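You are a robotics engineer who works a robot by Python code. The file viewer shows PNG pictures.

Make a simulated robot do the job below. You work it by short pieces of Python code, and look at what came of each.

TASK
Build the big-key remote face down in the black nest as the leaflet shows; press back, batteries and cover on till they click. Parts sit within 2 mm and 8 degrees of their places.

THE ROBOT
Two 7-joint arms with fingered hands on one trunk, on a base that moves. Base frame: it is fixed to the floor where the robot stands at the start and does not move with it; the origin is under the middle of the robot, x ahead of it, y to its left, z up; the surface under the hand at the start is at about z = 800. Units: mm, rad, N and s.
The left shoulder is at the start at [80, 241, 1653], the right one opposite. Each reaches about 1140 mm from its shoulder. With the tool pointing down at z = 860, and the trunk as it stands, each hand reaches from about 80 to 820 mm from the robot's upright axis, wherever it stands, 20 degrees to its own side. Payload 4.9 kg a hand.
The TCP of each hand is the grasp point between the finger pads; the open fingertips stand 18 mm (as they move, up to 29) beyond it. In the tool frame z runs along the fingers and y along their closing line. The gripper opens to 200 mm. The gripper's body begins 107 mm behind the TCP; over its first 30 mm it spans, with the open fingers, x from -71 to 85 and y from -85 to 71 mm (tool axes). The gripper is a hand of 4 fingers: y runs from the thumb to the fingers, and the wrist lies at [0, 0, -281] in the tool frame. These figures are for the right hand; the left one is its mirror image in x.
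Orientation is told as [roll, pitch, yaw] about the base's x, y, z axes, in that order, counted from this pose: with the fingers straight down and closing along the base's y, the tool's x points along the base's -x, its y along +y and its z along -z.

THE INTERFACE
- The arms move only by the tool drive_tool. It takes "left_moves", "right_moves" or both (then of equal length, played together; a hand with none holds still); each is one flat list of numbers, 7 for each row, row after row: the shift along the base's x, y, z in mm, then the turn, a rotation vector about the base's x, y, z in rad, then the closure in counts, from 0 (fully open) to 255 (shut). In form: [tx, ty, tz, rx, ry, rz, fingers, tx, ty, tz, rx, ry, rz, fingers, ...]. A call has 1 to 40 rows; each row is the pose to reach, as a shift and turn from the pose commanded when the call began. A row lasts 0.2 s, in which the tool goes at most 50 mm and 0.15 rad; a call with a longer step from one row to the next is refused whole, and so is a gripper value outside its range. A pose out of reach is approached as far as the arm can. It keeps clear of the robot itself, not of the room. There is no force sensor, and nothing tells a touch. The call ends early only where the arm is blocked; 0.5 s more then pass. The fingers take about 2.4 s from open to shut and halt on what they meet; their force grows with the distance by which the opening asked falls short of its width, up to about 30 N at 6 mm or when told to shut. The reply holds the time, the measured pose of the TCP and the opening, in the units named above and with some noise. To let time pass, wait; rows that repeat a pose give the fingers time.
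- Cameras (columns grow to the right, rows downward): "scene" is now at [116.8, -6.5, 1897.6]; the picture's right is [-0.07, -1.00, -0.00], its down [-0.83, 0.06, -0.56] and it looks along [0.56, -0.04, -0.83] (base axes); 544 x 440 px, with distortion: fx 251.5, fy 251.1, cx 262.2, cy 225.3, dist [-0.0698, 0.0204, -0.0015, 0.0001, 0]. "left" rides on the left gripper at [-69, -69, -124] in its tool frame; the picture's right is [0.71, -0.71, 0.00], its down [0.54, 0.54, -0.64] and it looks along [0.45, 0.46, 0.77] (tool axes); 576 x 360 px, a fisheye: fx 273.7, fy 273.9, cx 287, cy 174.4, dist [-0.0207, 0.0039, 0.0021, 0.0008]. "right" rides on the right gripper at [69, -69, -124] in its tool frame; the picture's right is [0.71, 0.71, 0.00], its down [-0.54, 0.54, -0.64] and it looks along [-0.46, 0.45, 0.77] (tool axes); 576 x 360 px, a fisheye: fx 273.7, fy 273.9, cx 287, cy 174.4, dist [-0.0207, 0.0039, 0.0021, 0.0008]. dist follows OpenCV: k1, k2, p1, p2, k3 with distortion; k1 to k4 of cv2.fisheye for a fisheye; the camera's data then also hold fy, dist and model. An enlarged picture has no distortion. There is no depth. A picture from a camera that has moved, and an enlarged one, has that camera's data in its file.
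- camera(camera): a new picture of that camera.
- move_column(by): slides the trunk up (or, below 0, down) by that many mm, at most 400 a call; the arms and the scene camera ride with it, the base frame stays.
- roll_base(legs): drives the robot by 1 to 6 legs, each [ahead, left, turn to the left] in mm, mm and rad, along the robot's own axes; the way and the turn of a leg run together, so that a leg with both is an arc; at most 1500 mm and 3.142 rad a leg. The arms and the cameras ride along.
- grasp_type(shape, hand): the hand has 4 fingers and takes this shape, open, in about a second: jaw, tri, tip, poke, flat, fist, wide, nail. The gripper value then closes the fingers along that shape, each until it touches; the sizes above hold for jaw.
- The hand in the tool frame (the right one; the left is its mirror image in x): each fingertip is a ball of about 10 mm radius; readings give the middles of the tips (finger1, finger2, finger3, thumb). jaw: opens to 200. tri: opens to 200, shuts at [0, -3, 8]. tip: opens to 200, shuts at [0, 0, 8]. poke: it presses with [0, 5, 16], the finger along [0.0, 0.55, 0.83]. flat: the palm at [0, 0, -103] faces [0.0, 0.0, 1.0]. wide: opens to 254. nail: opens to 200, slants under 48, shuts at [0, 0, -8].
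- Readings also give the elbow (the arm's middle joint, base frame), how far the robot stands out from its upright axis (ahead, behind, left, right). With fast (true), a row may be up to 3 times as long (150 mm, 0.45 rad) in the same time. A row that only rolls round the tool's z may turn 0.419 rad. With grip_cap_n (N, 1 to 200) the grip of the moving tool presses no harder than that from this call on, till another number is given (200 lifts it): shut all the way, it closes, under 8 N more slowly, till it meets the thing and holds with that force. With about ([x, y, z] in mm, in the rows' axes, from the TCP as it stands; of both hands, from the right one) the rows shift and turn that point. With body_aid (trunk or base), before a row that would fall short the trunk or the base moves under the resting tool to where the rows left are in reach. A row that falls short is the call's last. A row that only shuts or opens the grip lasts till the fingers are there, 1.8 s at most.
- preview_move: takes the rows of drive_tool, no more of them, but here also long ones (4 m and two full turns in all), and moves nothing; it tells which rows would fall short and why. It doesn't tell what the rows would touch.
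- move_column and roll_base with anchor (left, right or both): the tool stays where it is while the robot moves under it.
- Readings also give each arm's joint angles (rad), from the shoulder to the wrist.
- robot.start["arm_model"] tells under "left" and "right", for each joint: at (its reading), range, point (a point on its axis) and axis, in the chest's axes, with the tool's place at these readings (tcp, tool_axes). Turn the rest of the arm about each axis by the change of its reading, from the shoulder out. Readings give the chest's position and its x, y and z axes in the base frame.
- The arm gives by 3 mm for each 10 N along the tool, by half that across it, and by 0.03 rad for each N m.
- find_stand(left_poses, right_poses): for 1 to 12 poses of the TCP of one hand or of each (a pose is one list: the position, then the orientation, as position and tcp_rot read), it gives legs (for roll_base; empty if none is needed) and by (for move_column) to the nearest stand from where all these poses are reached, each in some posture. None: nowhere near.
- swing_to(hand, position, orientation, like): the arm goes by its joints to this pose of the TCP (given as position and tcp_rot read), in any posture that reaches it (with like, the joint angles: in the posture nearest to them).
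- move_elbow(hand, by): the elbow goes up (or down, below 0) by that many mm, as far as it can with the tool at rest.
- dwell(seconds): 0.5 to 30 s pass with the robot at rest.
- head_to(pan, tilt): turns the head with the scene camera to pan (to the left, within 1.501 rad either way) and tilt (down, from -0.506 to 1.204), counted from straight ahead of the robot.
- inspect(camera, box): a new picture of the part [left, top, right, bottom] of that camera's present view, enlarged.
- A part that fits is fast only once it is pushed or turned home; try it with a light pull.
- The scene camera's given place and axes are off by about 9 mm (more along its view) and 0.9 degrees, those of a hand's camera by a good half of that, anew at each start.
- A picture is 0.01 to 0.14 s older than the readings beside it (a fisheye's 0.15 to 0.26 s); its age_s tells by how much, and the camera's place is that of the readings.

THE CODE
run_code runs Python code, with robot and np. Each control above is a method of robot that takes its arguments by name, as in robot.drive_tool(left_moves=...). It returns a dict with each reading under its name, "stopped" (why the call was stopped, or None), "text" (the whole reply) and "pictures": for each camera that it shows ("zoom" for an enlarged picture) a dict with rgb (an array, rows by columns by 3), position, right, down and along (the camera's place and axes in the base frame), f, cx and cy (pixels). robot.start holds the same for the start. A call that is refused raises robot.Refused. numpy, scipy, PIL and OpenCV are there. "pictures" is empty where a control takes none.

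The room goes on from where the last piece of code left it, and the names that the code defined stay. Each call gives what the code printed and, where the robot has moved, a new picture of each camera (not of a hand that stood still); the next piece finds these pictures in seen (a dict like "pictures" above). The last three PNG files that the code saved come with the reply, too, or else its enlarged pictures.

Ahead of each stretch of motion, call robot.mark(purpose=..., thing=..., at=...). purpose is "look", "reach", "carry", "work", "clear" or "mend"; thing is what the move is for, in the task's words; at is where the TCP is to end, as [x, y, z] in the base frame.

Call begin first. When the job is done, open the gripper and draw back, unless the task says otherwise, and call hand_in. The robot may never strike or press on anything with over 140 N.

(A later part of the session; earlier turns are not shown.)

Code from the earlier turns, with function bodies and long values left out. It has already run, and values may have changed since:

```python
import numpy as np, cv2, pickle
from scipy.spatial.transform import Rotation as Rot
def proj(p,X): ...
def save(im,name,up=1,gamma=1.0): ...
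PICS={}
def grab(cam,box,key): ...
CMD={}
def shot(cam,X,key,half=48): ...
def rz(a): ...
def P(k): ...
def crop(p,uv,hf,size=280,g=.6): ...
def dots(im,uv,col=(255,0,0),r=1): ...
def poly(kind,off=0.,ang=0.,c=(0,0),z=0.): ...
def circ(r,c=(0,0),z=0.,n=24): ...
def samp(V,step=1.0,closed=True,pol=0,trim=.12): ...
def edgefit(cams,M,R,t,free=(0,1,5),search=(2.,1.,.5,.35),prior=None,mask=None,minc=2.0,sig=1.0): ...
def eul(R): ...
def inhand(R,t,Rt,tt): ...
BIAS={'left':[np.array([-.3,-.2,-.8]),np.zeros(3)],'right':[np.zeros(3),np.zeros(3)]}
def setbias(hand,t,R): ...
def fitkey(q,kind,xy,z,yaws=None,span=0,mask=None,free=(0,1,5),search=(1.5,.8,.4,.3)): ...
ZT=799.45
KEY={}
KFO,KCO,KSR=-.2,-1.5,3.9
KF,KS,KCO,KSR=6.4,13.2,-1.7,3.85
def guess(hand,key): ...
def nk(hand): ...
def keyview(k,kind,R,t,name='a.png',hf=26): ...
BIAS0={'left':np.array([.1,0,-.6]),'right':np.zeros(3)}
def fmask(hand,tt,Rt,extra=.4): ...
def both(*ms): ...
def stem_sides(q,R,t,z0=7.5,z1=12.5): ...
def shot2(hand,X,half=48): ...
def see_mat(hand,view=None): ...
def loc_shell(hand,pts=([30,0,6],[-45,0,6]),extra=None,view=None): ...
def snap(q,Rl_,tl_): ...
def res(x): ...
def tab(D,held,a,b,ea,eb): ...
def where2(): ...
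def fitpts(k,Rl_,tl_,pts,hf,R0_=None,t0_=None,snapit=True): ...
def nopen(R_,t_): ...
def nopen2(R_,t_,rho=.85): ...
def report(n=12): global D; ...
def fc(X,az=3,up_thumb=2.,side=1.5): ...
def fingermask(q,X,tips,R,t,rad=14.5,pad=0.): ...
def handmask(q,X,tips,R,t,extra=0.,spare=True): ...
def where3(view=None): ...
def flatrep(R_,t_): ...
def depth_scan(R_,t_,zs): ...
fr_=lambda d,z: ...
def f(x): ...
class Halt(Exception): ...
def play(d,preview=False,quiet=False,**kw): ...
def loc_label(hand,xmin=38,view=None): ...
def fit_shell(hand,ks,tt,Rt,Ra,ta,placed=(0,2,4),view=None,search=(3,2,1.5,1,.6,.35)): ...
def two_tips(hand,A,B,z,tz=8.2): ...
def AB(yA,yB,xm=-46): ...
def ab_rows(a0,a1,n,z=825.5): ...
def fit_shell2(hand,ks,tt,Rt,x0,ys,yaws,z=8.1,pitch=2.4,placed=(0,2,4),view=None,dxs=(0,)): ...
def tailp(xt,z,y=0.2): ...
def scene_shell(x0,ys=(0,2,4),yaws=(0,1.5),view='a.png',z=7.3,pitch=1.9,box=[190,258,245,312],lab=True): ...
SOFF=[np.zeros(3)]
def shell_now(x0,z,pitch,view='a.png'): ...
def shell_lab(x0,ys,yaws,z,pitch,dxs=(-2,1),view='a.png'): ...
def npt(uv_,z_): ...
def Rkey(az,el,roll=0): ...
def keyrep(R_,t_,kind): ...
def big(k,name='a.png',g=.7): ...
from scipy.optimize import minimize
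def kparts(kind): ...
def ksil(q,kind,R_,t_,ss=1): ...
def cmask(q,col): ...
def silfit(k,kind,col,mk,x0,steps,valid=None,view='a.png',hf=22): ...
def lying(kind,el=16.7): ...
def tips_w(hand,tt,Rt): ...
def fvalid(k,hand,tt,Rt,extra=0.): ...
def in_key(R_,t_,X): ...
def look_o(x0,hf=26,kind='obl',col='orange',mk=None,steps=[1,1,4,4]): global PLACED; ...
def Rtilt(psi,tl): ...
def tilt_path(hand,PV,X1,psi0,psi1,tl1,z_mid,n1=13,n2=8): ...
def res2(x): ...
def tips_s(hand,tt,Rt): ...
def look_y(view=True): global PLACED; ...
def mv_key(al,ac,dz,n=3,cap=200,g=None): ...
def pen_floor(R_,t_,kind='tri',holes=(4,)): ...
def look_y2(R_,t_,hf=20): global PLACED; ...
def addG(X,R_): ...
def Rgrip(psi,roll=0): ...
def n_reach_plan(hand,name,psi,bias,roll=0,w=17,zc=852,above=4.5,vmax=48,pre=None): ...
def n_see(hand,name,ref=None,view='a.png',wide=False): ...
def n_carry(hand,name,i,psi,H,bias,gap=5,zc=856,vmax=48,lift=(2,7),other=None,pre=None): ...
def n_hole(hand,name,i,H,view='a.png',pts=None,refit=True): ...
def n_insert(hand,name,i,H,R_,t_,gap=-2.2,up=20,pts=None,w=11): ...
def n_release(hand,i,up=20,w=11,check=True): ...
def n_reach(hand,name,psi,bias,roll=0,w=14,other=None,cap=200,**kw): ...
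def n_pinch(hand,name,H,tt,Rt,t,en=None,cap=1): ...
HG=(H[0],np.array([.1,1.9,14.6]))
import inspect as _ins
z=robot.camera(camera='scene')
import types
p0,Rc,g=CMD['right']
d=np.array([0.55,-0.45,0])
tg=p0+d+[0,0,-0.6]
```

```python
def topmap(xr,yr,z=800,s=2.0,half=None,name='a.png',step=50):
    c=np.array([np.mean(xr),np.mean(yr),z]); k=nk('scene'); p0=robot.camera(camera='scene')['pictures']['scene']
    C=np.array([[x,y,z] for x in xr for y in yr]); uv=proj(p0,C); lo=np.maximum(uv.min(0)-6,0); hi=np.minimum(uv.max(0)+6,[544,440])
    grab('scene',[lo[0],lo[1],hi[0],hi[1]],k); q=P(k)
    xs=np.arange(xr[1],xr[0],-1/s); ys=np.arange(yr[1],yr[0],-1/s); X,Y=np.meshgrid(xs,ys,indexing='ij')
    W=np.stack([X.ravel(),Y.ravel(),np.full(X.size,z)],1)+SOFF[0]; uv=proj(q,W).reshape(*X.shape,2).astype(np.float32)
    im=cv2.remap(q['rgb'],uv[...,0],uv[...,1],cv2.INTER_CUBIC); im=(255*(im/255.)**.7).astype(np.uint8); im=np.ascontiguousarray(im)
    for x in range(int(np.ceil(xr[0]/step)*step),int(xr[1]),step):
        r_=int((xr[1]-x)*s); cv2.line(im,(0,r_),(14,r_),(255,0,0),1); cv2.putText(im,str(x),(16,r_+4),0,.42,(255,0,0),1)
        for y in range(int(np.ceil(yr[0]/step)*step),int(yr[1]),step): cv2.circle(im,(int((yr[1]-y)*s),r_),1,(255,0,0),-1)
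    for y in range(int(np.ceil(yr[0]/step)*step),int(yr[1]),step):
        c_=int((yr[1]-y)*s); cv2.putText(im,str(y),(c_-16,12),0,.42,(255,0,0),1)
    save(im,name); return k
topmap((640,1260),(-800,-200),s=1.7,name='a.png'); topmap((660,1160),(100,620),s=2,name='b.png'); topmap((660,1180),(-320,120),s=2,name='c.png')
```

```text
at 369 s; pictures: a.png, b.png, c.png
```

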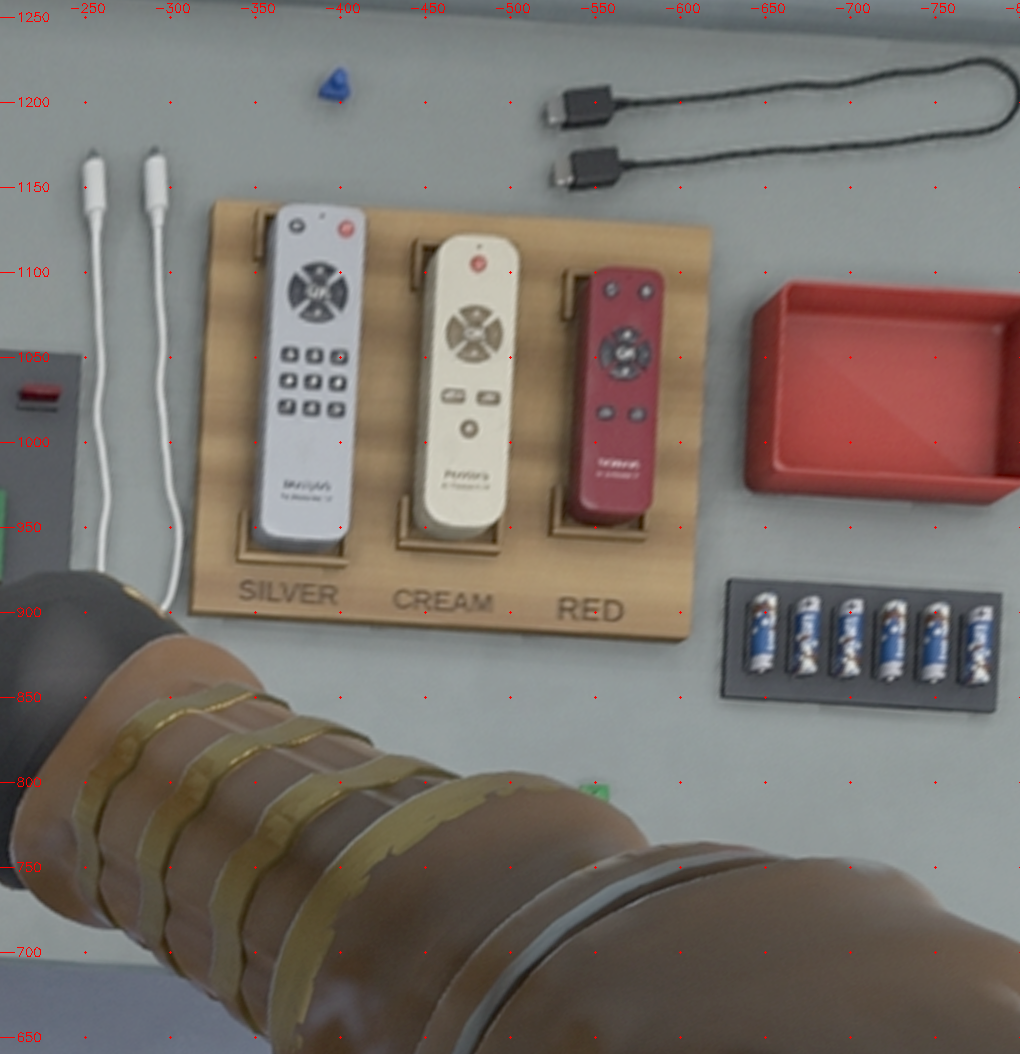

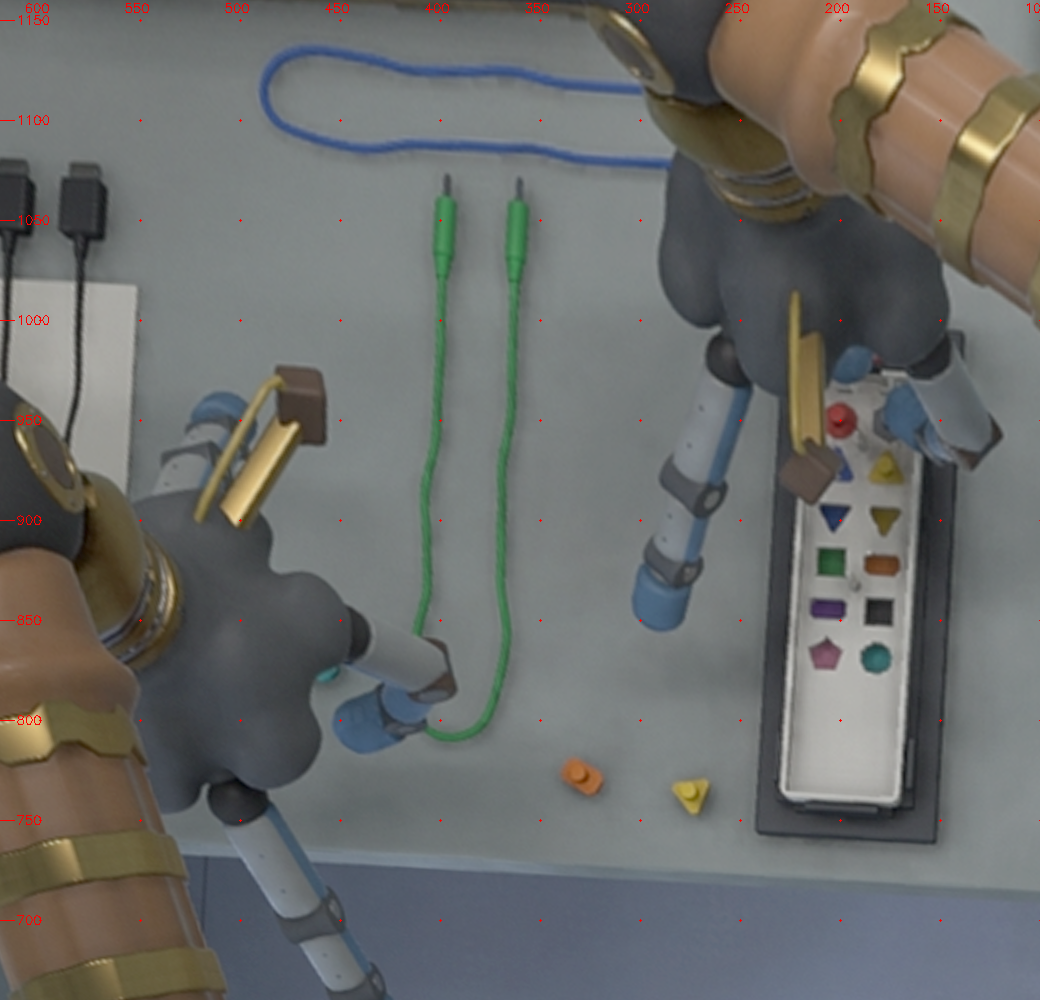

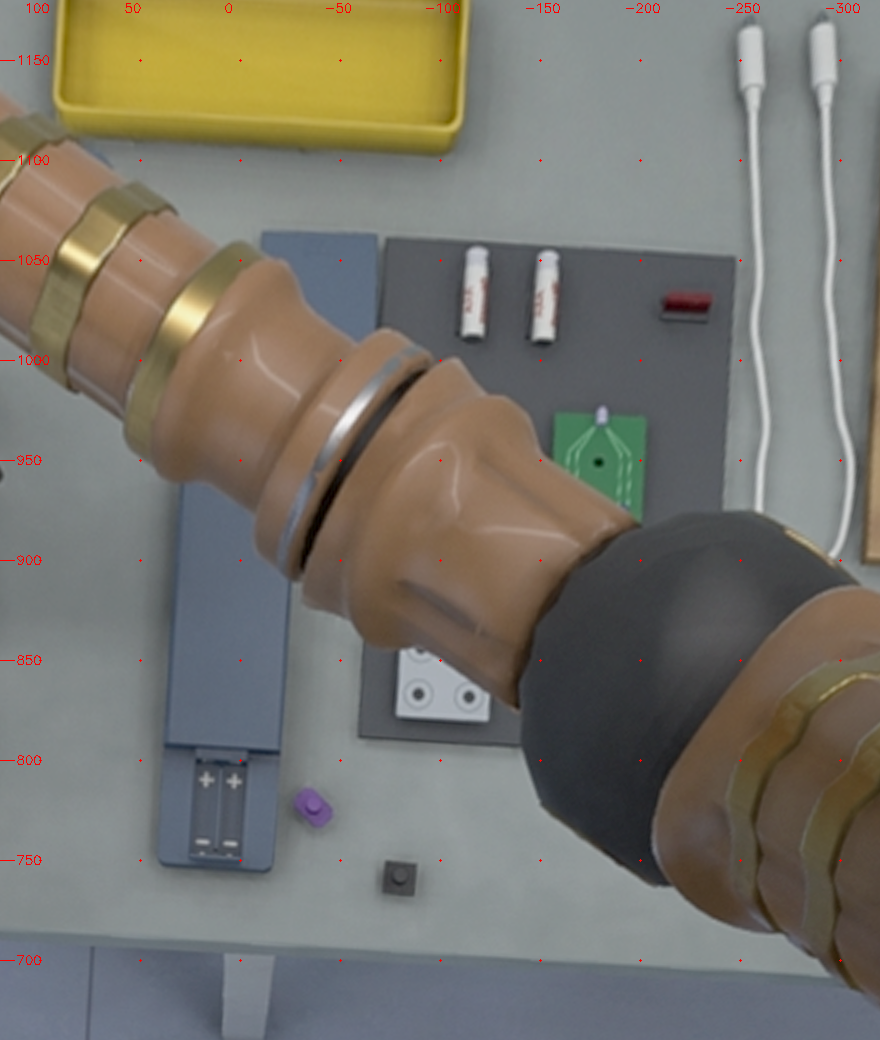

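```python
def scene_key(name,xy,view='a.png',span=4):
    K=KEY[name]; k=nk('scene'); shot('scene',np.r_[xy,805.]+SOFF[0],k,half=16); q=P(k)
    R,t,i=fitkey(q,K['kind'],np.r_[xy,ZT]+SOFF[0],ZT,span=span); keyview(k,K['kind'],R,t,view,18); t=t-SOFF[0]; print(name,t,eul(R)[2],i); return t,eul(R)[2]
ty,yy=scene_key('yellowL',(761.5,272),'a.png'); to,yo=scene_key('orange',(770,326),'b.png')
```

```text
yellowL [761.68 272.49 799.45] 68.18291900059683 {'n': 107, 'med': 0.025, 'inl': 0.88, 'score': 6.47}
orange [770.38 327.12 799.45] 148.705908447571 {'n': 114, 'med': 0.029, 'inl': 0.96, 'score': 5.78}
at 369 s; pictures: a.png, b.png
```

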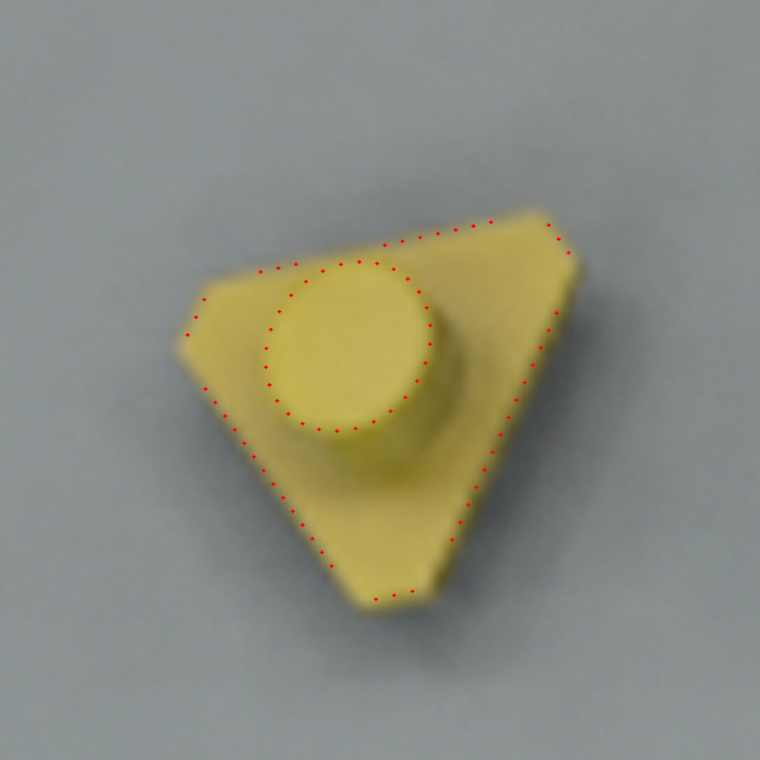

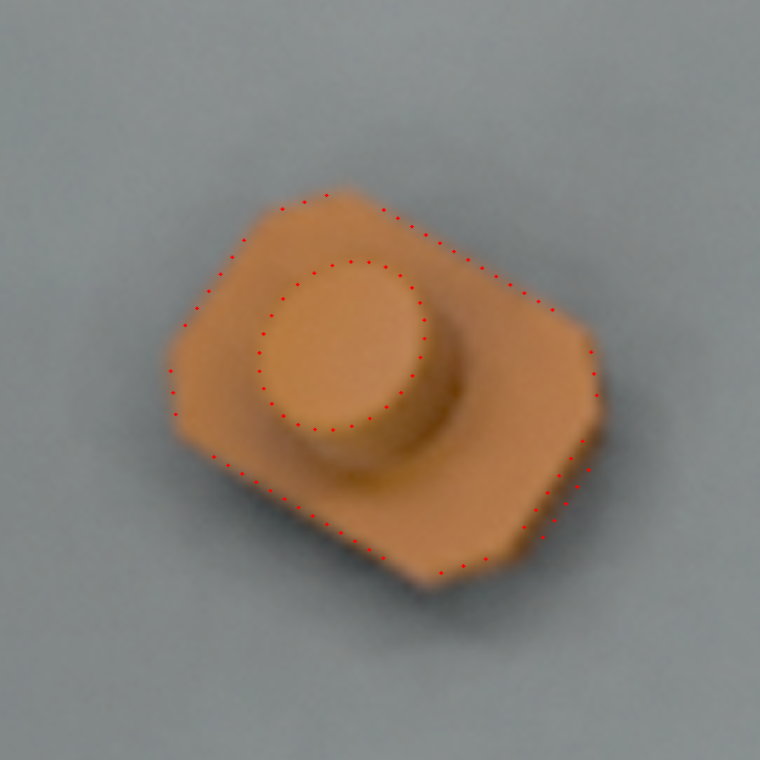

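```python
KEY['yellowL'].update(t=ty,yaw=yy+120); KEY['orange'].update(t=to,yaw=yo)
plR,tgR=n_reach_plan('right','green',-115,(-1.2,5.5,-0.8),w=14,zc=874,above=7)
plL,tgL=n_reach_plan('left','yellowL',50,(-1,-1,-2.6),w=14,zc=862,above=5.5)
c=CMD['left']; plL=[(c[0].copy(),c[1].copy(),c[2])]*4+plL
print(len(plL),len(plR),tgL,tgR)
n=max(len(plL),len(plR)); print([int(np.linalg.norm(plL[min(i,len(plL)-1)][0]-plR[min(i,len(plR)-1)][0])) for i in range(n)])
print([np.round(p[0]).tolist() for p in plR])
print(play({'left':plL,'right':plR},preview=True))
```

```text
15 22 [763.12 273.39 820.75] [ 789.31 -550.67  821.45]
[322, 345, 381, 419, 448, 466, 479, 492, 505, 523, 555, 598, 642, 686, 730, 774, 812, 824, 824, 824, 824, 824]
[[942.0, 160.0, 864.0], [936.0, 130.0, 874.0], [926.0, 85.0, 874.0], [917.0, 40.0, 873.0], [907.0, -5.0, 873.0], [897.0, -49.0, 873.0], [887.0, -94.0, 873.0], [878.0, -139.0, 872.0], [868.0, -184.0, 872.0], [858.0, -229.0, 872.0], [849.0, -274.0, 872.0], [839.0, -319.0, 871.0], [829.0, -364.0, 871.0], [820.0, -409.0, 871.0], [810.0, -454.0, 871.0], [800.0, -499.0, 870.0], [792.0, -538.0, 869.0], [789.0, -550.0, 852.0], [789.0, -551.0, 832.0], [789.0, -551.0, 823.0], [789.0, -551.0, 822.0], [789.0, -551.0, 821.0]]
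every row is in reach
left fingertips at the last pose, as now bent (base frame): [[856.0, 382.0, 831.0], [748.0, 282.0, 826.0], [670.0, 160.0, 828.0], [778.0, 257.0, 826.0]]
right fingertips at the last pose, as now bent (base frame): [[851.0, -417.0, 835.0], [805.0, -557.0, 829.0], [727.0, -682.0, 834.0], [773.0, -542.0, 829.0]]
at 369 s; pictures: scene
```

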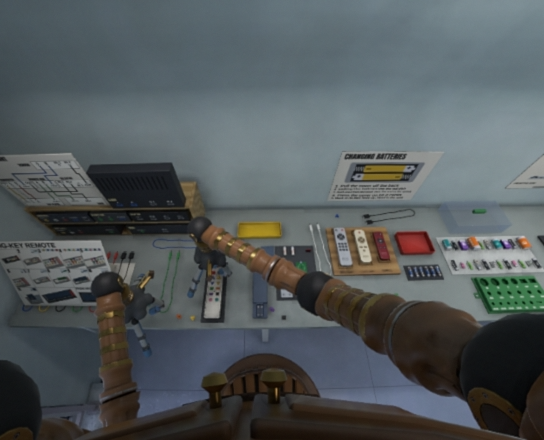

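```python
robot.mark(purpose='reach',thing='yellow key and green key',at=[float(v) for v in tgL])
play({'left':plL,'right':plR},grip_cap_n=200)
HL,tL,ttL,RtL=n_see('left','yellowL',([-100,0,6],[-45,0,6]),view='a.png',wide=True)
HR,tR,ttR,RtR=n_see('right','green',None,view='b.png',wide=True)
```

```text
left t 374.2 pos [762.5 270.1 818.3] err [-0.62 -3.29 -2.45] rpy [ 0.29 -0.23 49.9 ] rerr [ 0.36  0.07 -0.09] w 14.3 q [-0.195, -0.37, 0.154, 1.957, 0.049, -1.592, 2.492] chestz 1563.8
  tips [[-145.8, 0.1, -13.6], [0.5, 16.5, -8.5], [145.7, -0.3, -12.5], [0.5, -17.0, -6.6]]
right t 374.2 pos [ 788.5 -549.4  821.8] err [-0.81  1.27  0.35] rpy [   0.06   -0.29 -115.05] rerr [-0.28  0.07 -0.05] w 15.0 q [0.766, -0.009, 0.028, 1.648, -0.003, -1.635, -0.356] chestz 1563.8
  tips [[145.9, 0.1, -14.5], [0.4, 17.1, -8.4], [-145.9, 0.4, -13.7], [-0.5, -16.9, -9.2]]
shell seen off by [-3.12 -0.52 -0.65] [ 0.11 -0.01 -0.21] {'n': 536, 'med': 0.035, 'inl': 0.99}
bias [ 1.6  -2.   -2.45] [0.23 0.15 0.12]
yellowL was [761.68 272.49 799.45] 188.2 now [761.98 272.22 799.45] 188.4 {'n': 79, 'med': 0.03, 'inl': 0.89, 'score': 3.91} in tool [ 1.14  2.55 18.86] | by size [ 1.05  2.43 18.66]
G in key frame [ 2.3 -0.7 15.9]
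bias [-1.19  5.4  -0.33] [-0.26  0.08 -0.02]
green was [ 789.34 -546.07  799.45] 0.7 now [ 790.63 -543.4   799.45] 1.2 {'n': 97, 'med': 0.057, 'inl': 0.95, 'score': 3.39} in tool [ 2.85  1.47 21.66] | by size [ 2.73  1.64 21.96]
G in key frame [-1.3 -2.8 17.7]
at 374 s; pictures: scene, right, left, a.png, b.png
```

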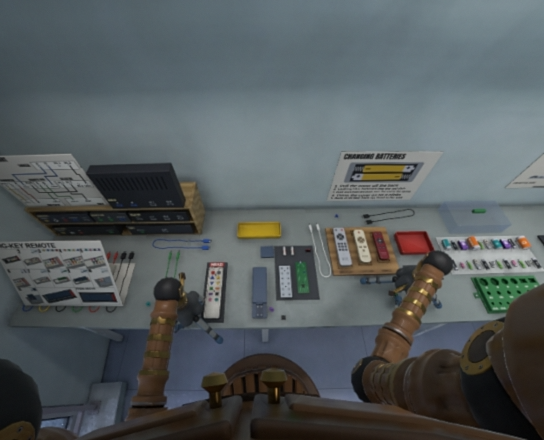

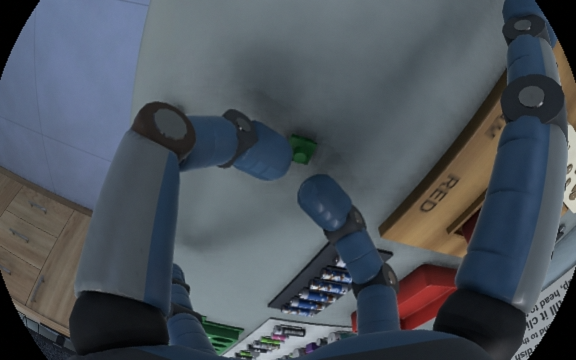

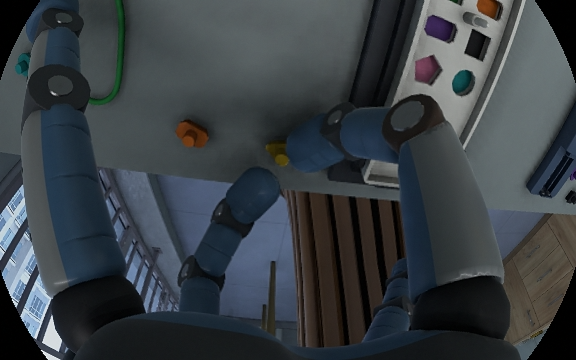

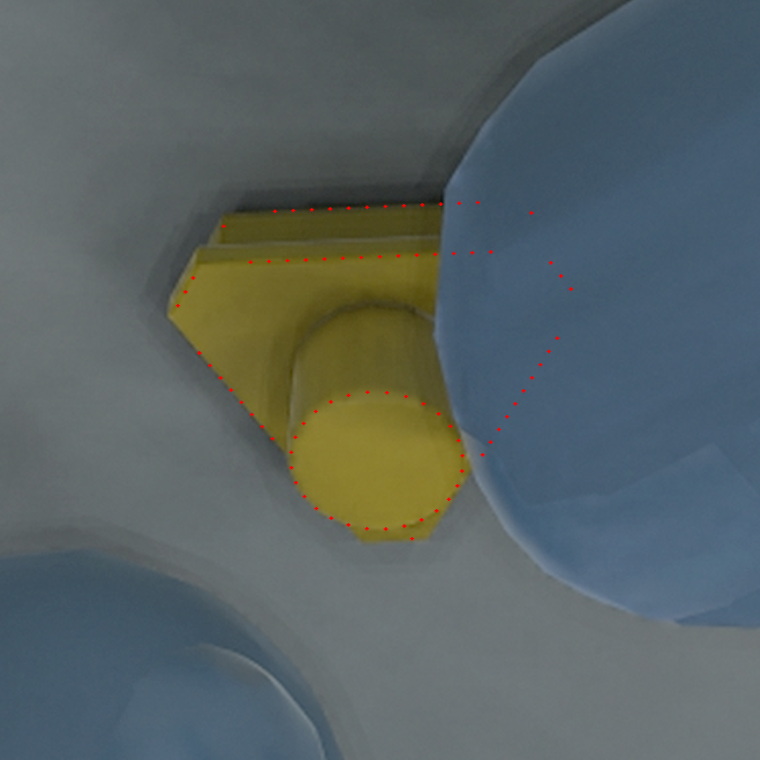

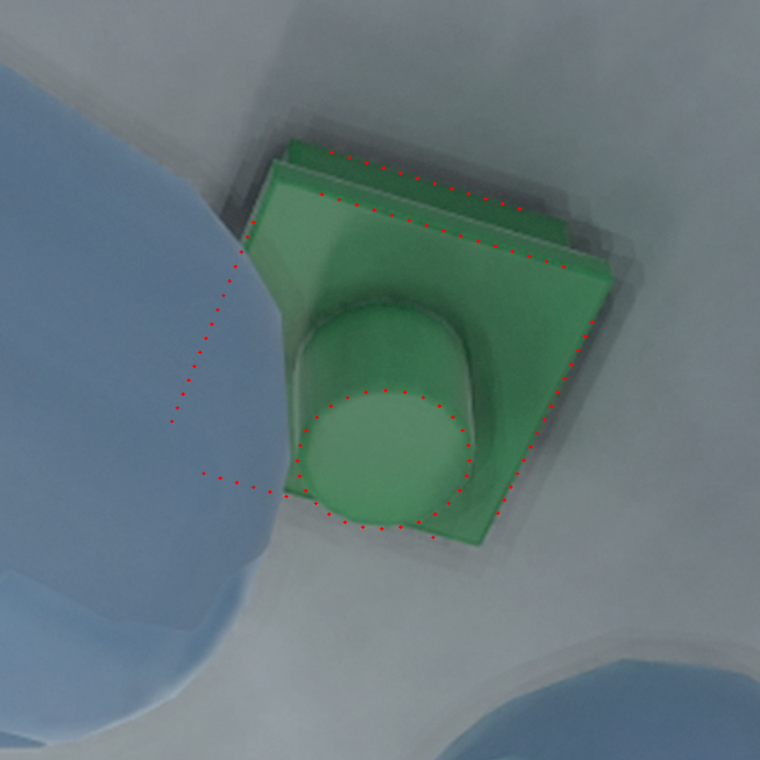

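```python
n_pinch('left','yellowL',HL,ttL,RtL,tL)
HL,tL,ttL,RtL=n_see('left','yellowL',([-100,0,6],[-45,0,6]),view='a.png')
```

```text
centring by [-2.29  0.72 -5.65]
left t 376.0 pos [761.2 270.  811.8] err [ 0.37 -4.11 -3.3 ] rpy [ 0.46 -0.11 49.96] rerr [ 0.38  0.28 -0.04] w 3.1 q [-0.194, -0.374, 0.155, 1.946, 0.051, -1.576, 2.489] chestz 1563.8
  tips [[-145.2, 0.5, -12.3], [-0.1, 10.4, -8.7], [144.2, -0.3, -11.5], [0.0, -10.8, -8.2]]
shell seen off by [-0.5  -2.48 -1.62] [ 0.14  0.08 -0.21] {'n': 511, 'med': 0.039, 'inl': 0.99}
bias [ 2.01 -1.15 -1.85] [0.29 0.16 0.09]
yellowL was [761.98 272.22 799.45] 188.4 now [759.78 270.46 799.45] 153.2 {'n': 10, 'med': 0.026, 'inl': 0.9, 'score': 3.32} in tool [ 3.9   0.67 13.79] | by size [16.9  15.56 43.87]
G in key frame [ 2.6  2.6 10.8]
at 376 s; pictures: scene, left, a.png
```

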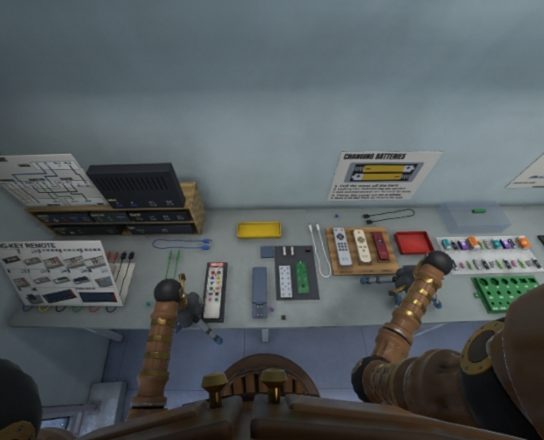

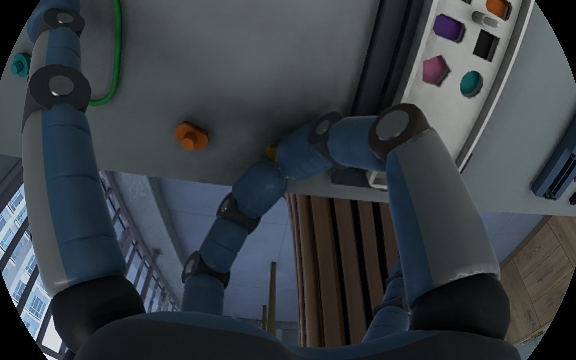

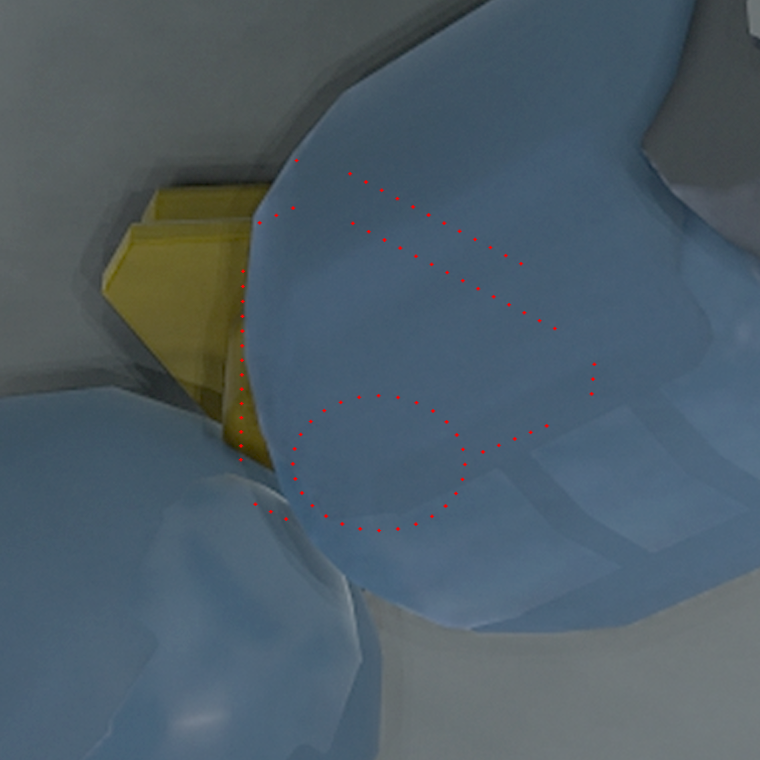

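```python
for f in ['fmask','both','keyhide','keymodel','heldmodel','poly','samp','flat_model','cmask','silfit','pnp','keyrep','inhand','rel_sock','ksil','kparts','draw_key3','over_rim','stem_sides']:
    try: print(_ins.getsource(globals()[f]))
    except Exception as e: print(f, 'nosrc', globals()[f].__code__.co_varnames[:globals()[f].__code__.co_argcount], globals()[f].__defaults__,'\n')
fm_t=fmask('left',ttL,RtL); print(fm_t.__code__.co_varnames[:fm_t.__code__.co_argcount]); print(KFO,KCO)
print(list(PICS)[-4:])
```

```text
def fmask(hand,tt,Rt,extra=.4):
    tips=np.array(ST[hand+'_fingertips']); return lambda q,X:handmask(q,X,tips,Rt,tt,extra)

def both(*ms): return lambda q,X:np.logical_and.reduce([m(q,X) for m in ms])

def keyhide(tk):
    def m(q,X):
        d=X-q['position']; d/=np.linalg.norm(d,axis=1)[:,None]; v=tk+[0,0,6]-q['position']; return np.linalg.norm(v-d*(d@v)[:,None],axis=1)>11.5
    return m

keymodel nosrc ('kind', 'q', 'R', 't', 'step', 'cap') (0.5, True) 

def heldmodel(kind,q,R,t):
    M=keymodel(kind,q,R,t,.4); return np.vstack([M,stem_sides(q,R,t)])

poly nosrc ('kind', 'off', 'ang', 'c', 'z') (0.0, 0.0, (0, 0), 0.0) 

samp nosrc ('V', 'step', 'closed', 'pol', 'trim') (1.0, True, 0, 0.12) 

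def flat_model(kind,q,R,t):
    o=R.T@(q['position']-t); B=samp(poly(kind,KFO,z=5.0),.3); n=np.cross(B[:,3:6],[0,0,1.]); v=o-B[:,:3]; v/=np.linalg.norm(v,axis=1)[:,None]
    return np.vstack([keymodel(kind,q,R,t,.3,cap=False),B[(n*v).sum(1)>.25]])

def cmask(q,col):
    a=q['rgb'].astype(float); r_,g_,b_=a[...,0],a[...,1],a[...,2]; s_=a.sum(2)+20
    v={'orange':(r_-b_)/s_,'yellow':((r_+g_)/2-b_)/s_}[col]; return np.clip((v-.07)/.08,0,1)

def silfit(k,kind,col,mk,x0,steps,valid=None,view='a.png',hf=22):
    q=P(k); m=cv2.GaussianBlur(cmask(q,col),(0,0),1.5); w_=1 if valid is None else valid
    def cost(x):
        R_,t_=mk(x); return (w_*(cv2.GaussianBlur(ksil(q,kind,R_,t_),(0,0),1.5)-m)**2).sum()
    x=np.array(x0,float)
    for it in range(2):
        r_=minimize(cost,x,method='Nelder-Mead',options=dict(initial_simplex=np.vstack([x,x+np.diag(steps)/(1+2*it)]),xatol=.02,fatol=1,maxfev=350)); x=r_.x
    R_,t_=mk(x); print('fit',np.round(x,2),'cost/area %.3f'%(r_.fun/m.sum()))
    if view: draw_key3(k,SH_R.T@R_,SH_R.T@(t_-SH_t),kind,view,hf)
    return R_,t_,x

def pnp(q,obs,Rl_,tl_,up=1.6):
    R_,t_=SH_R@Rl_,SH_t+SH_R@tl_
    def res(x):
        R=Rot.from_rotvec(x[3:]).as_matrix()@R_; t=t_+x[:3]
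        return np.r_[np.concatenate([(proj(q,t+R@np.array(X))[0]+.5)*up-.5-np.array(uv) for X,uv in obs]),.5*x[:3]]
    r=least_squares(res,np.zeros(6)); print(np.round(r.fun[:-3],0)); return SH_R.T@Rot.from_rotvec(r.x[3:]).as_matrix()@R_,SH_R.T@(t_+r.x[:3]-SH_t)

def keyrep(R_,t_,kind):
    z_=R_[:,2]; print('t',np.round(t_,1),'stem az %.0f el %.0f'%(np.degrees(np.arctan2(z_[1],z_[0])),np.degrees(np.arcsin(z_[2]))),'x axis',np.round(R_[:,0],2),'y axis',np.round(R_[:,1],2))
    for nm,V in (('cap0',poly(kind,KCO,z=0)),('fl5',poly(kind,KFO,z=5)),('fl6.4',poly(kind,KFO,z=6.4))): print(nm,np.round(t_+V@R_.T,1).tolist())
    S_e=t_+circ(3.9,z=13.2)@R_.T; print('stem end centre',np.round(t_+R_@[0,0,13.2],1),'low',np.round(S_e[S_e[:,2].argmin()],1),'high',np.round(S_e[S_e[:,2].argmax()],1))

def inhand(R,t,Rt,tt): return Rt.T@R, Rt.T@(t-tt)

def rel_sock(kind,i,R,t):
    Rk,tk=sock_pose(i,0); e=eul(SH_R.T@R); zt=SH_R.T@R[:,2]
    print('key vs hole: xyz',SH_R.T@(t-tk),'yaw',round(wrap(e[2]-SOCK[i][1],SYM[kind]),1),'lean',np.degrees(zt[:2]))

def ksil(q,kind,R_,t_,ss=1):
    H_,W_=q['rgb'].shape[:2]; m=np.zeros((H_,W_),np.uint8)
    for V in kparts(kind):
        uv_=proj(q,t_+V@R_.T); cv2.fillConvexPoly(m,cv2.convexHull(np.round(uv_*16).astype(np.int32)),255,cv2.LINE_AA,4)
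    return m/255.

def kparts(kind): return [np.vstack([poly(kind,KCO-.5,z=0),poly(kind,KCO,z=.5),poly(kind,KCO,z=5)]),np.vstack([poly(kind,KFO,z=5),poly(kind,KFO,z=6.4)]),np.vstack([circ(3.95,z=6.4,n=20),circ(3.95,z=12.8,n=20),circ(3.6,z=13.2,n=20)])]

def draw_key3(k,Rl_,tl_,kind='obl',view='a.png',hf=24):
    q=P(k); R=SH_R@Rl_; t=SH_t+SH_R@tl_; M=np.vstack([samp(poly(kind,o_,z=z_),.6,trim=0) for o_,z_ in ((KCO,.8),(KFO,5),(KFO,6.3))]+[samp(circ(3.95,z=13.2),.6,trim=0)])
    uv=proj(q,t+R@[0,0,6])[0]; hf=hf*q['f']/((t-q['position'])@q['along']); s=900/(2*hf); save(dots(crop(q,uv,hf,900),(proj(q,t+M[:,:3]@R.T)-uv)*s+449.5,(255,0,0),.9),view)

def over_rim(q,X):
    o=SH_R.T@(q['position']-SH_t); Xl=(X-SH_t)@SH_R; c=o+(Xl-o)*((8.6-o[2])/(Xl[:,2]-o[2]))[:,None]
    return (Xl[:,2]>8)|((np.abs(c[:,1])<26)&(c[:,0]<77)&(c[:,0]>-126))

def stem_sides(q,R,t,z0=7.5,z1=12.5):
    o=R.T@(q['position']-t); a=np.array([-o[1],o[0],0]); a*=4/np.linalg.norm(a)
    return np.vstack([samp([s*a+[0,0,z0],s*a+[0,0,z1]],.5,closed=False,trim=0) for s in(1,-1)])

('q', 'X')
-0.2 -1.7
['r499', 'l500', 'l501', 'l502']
at 376 s; pictures: none, as the robot has not moved
```

```python
def fingerpix(q,dil=4):
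    a=cv2.GaussianBlur(q['rgb'].astype(np.float32),(0,0),1.2); s_=a.sum(2)+1e-3; r_,g_,b_=[a[...,j]/s_ for j in range(3)]
    m=((r_>.14)&(r_<.285)&(g_>.285)&(g_<.365)&(b_>.385)&(b_<.54)&(b_-g_>.045)).astype(np.uint8)
    m=cv2.morphologyEx(m,cv2.MORPH_OPEN,np.ones((7,7),np.uint8)); m=cv2.morphologyEx(m,cv2.MORPH_CLOSE,np.ones((15,15),np.uint8))
    return cv2.dilate(m,cv2.getStructuringElement(cv2.MORPH_ELLIPSE,(2*dil+1,2*dil+1)))>0
def colmask(q0,dil=4):
    m=fingerpix(q0,dil)
    def f(q,X):
        uv=np.round(proj(q,X)).astype(int); ok=(uv[:,0]>=0)&(uv[:,0]<m.shape[1])&(uv[:,1]>=0)&(uv[:,1]<m.shape[0]); o=np.zeros(len(X),bool); o[ok]=~m[uv[ok,1],uv[ok,0]]; return o
    return f
def fine_model(kind,q,R,t,step=.2):
    o=R.T@(q['position']-t); out=[]
    def facing(B,th=.2):
        n=np.cross(B[:,3:6],[0,0,1.]); v=o-B[:,:3]; v/=np.linalg.norm(v,axis=1)[:,None]; return (n*v).sum(1)>th
    T_=samp(poly(kind,KFO,z=6.4),step,trim=.04); B=samp(poly(kind,KFO,z=5.0),step,trim=.04); C=samp(poly(kind,KCO,z=.3),step,trim=.06); C=C[facing(C,.25)]
    def hid_by_stem(X):
        d=o-X[:,:3]; hid=np.zeros(len(X),bool)
        for z_ in np.linspace(6.5,13.2,12): hid|=np.linalg.norm((X[:,:3]+d*((z_-X[:,2])/d[:,2])[:,None])[:,:2],axis=1)<4.3
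        return hid
    Fp=poly(kind,KFO+.3,z=5)[:,:2].astype(np.float32); d=o-C[:,:3]; c5=(C[:,:3]+d*((5-C[:,2])/d[:,2])[:,None])[:,:2]
    C=C[np.array([cv2.pointPolygonTest(Fp,(float(a),float(b)),False)<0 for a,b in c5],bool)] if len(C) else C
    S_=samp(circ(3.95,z=13.0,n=40),.3,trim=0)
    return np.vstack([T_[~hid_by_stem(T_)],B[facing(B)],C,stem_sides(q,R,t,7.5,12.3),S_])
def held_fit(k,kind,R,t,free=(0,1,5),view='a.png',span=.8,hf=15,dys=(-3,0,3),extra=None):
    q=P(k); m=colmask(q) if extra is None else both(colmask(q),extra); res=[]
    for dy in dys:
        for ox,oy in ((0,0),(span,0),(-span,0),(0,span),(0,-span)):
            R1=rz(np.radians(dy))@R; t1=t+[ox,oy,0]; M=fine_model(kind,q,R1,t1)
            try:
                R1,t1,inf=edgefit([q],M,R1,t1,free=free,search=(.7,.45,.25),mask=m,minc=1.0,prior=np.array([1.5,1.5,1,.05,.05,.08])); res.append((inf['n']*inf['inl'],R1,t1,inf,M))
            except Exception as e: pass
    res.sort(key=lambda x:-x[0]); _,R1,t1,inf,M=res[0]; print('held fit',[ (round(r_[0]),np.round(r_[2]-t,1).tolist(),round(eul(r_[1]@R.T)[2],1)) for r_ in res[:3]],inf)
    if view:
        uv=proj(q,t1+[0,0,7])[0]; h_=hf*q['f']/((t1-q['position'])@q['along']); s=700/(2*h_); im=crop(q,uv,h_,700); X=t1+M[::2,:3]@R1.T; ok=m(q,X)
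        im=dots(im,(proj(q,X[ok])-uv)*s+349.5,(255,0,0),1.); im=dots(im,(proj(q,X[~ok])-uv)*s+349.5,(0,255,255),.7); save(im,view)
    return R1,t1
def n_held(hand,name,ref=None,view='a.png',k=None,pose_=None):
    K=KEY[name]
    if pose_ is not None: tt,Rt=pose_
    else:
        b0=BIAS0[hand].copy(); BIAS0[hand]=BIAS[hand][0]*[1.6,1.6,1]; tt=None
        if ref=='mat': _,tt,Rt=see_mat(hand)
        elif ref is not None: tt,Rt=loc_shell(hand,ref)
    k=k or shot2(hand,K['t']+[0,0,6],44)
    if pose_ is None:
        if tt is None: tt,Rt=guess(hand,k); setbias(hand,tt,Rt)
        BIAS0[hand]=b0
    R,t=held_fit(k,K['kind'],rz(np.radians(K['yaw'])),K['t'],view=view); H=inhand(R,t,Rt,tt); print(name,'in tool',H[1],'yaw',round(eul(R)[2],1)); return H
KEY['yellowL'].update(t=np.array([761.98,272.22,799.45]),yaw=188.4)
HL=n_held('left','yellowL',k='l502',pose_=(ttL,RtL))
```

```text
held fit [(78, [-0.8, 0.7, 0.0], np.float64(1.5)), (73, [0.5, 1.4, 0.0], np.float64(9.1)), (62, [0.2, 1.3, 0.0], np.float64(0.9))] {'n': 87, 'med': 0.03, 'inl': 0.9}
yellowL in tool [ 1.11  1.2  13.8 ] yaw -170.1
at 376 s; pictures: a.png
```

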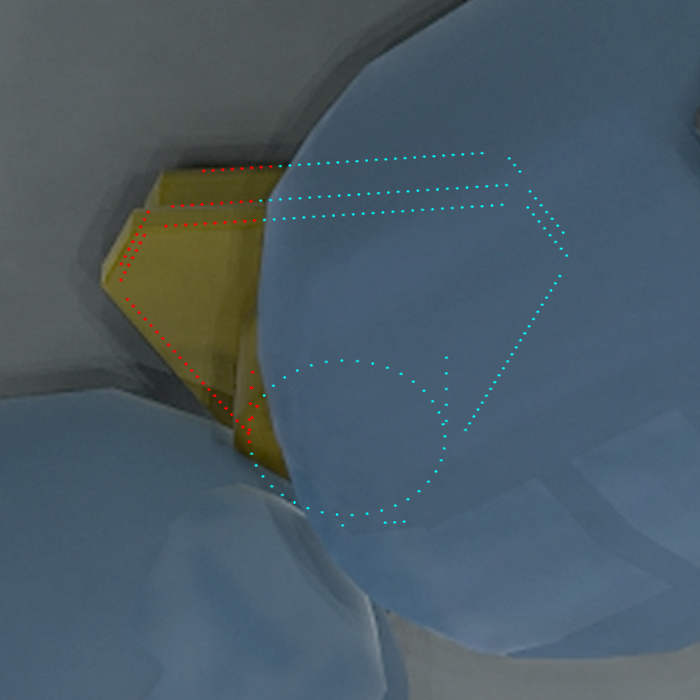

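```python
def sil_start(q,kind,R,t,dark=False,free6=False):
    uv=proj(q,t+[0,0,6])[0]; pxmm=q['f']/((t-q['position'])@q['along']); h_=int(17*pxmm); u0,v0=max(0,int(uv[0])-h_),max(0,int(uv[1])-h_); sl=(slice(v0,int(uv[1])+h_),slice(u0,int(uv[0])+h_))
    val=~fingerpix(q,3)[sl]; a=cv2.GaussianBlur(q['rgb'].astype(np.float32),(0,0),.8)[sl]; s_=a.sum(2)+8
    F=np.log(s_)[...,None] if dark else np.stack([a[...,0]/s_,a[...,1]/s_,a[...,2]/s_],2)
    def sil(R_,t_):
        m=np.zeros(val.shape,np.uint8)
        for V in kparts(kind): cv2.fillConvexPoly(m,cv2.convexHull(np.round((proj(q,t_+V@R_.T)-[u0,v0])*16).astype(np.int32)),255,cv2.LINE_AA,4)
        return m.astype(np.float32)/255
    s0=sil(R,t); kk=np.ones((int(2*pxmm)|1,)*2,np.uint8); ins=(cv2.erode(s0,kk)>.5)&val; out=(cv2.dilate(s0,kk,iterations=2)<.5)&(cv2.dilate(s0,kk,iterations=4)>.5)&val
    ci,co=np.median(F[ins],0),np.median(F[out],0); m=np.clip((((F-co)@(ci-co))/((ci-co)@(ci-co))-.25)/.35,0,1).astype(np.float32)
    mk=(lambda x:(Rot.from_rotvec(np.radians([x[3],x[4],x[2]])).as_matrix()@R,t+[x[0],x[1],x[5]])) if free6 else (lambda x:(rz(np.radians(x[2]))@R,t+[x[0],x[1],0]))
    cost=lambda x:(val*(cv2.GaussianBlur(sil(*mk(x)),(0,0),.8)-m)**2).sum()/pxmm**2+.02*x[2]**2+(.02*(x[3]**2+x[4]**2)+.3*x[5]**2 if free6 else 0)
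    n=6 if free6 else 3; x=np.zeros(n)
    for st in (1,.4): x=minimize(cost,x,method='Nelder-Mead',options=dict(initial_simplex=np.vstack([x,x+np.diag([1,1,3,3,3,1][:n])*st]),xatol=.01,fatol=.01,maxfev=300)).x
    print('silhouette',np.round(x,2),'cost %.1f'%cost(x)); return mk(x)
def held_fit(k,kind,R,t,view='a.png',hf=15,dark=False):
    q=P(k); m=colmask(q); R1,t1=sil_start(q,kind,R,t,dark); M=fine_model(kind,q,R1,t1)
    try:
        R2,t2,inf=edgefit([q],M,R1,t1,free=(0,1,5),search=(.3,.22),mask=m,minc=1.0,prior=np.array([.3,.3,1,.05,.05,.03])); print('edges',np.round(t2-t1,2),round(eul(R2@R1.T)[2],1),inf)
        if np.linalg.norm(t2-t1)<.45: R1,t1=R2,t2
    except Exception as e: print(e)
    if view:
        uv=proj(q,t1+[0,0,7])[0]; h_=hf*q['f']/((t1-q['position'])@q['along']); s=600/(2*h_); im=crop(q,uv,h_,600); X=t1+M[::2,:3]@R1.T; ok=m(q,X)
        im=dots(im,(proj(q,X[ok])-uv)*s+299.5,(255,0,0),1.); im=dots(im,(proj(q,X[~ok])-uv)*s+299.5,(0,255,255),.7); save(im,view)
    return R1,t1
HL=n_held('left','yellowL',k='l502',pose_=(ttL,RtL))
```

```text
silhouette [-0.88  1.43  0.67] cost 0.7
edges [-0.16 -0.02  0.  ] -0.6 {'n': 130, 'med': 0.022, 'inl': 0.99}
yellowL in tool [ 0.73  1.81 13.81] yaw -171.6
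at 376 s; pictures: a.png
```

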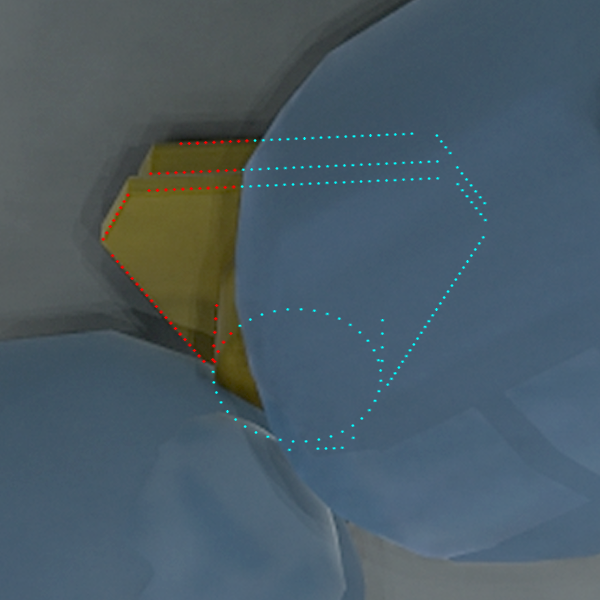

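```python
n_carry('left','yellowL',5,42,HL,(1.5,-2,-2.2),zc=854)
R_,t_,tt,Rt,k=n_hole('left','yellowL',5,HL)
```

```text
to [895.91 176.65 836.95] [ 0.    0.   38.41]
left t 378.4 pos [894.7 174.4 833.8] err [-1.21 -2.25 -3.15] rpy [ 0.29  0.   38.45] rerr [0.22 0.18 0.04] w 0.2 q [-0.257, -0.052, 0.056, 1.726, 0.0, -1.676, 2.44] chestz 1563.2
  tips [[-139.8, -0.5, -7.7], [0.0, 7.9, -8.2], [140.7, 0.4, -8.5], [0.7, -9.7, -7.2]]
11 rows
shell seen off by [-0.44 -1.93 -1.78] [ 0.12  0.02 -0.21] {'n': 396, 'med': 0.038, 'inl': 0.97}
bias [ 1.65 -1.24 -0.83] [0.12 0.17 0.24]
as gripped key vs hole: xyz [0.06 0.78 6.38] yaw 0.2 lean [0.06 0.2 ]
at 378 s; pictures: scene, left, a.png
```

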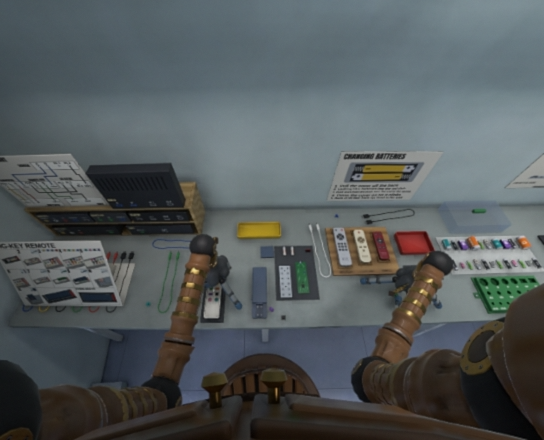

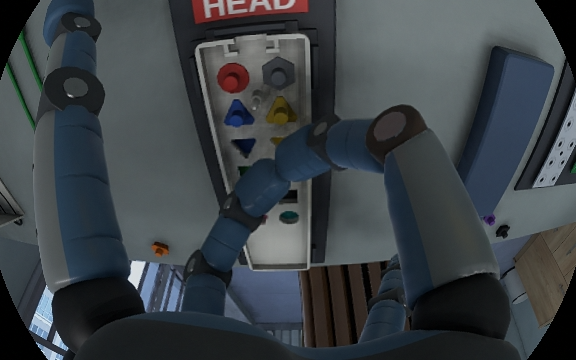

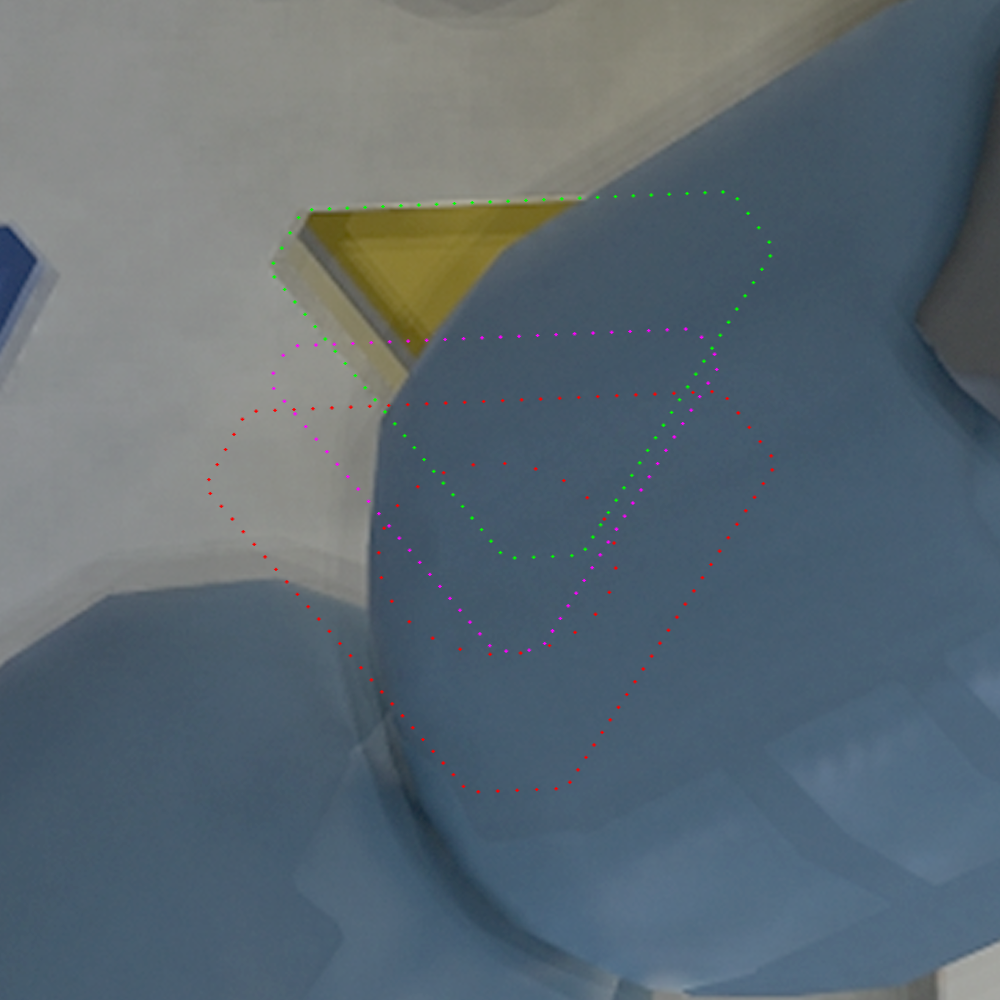

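```python
topmap((680,1000),(100,400),s=3,name='a.png')
k=nk('left'); grab('left',[140,130,340,330],k); big(k,'b.png')
```

```text
at 378 s; pictures: a.png, b.png
```

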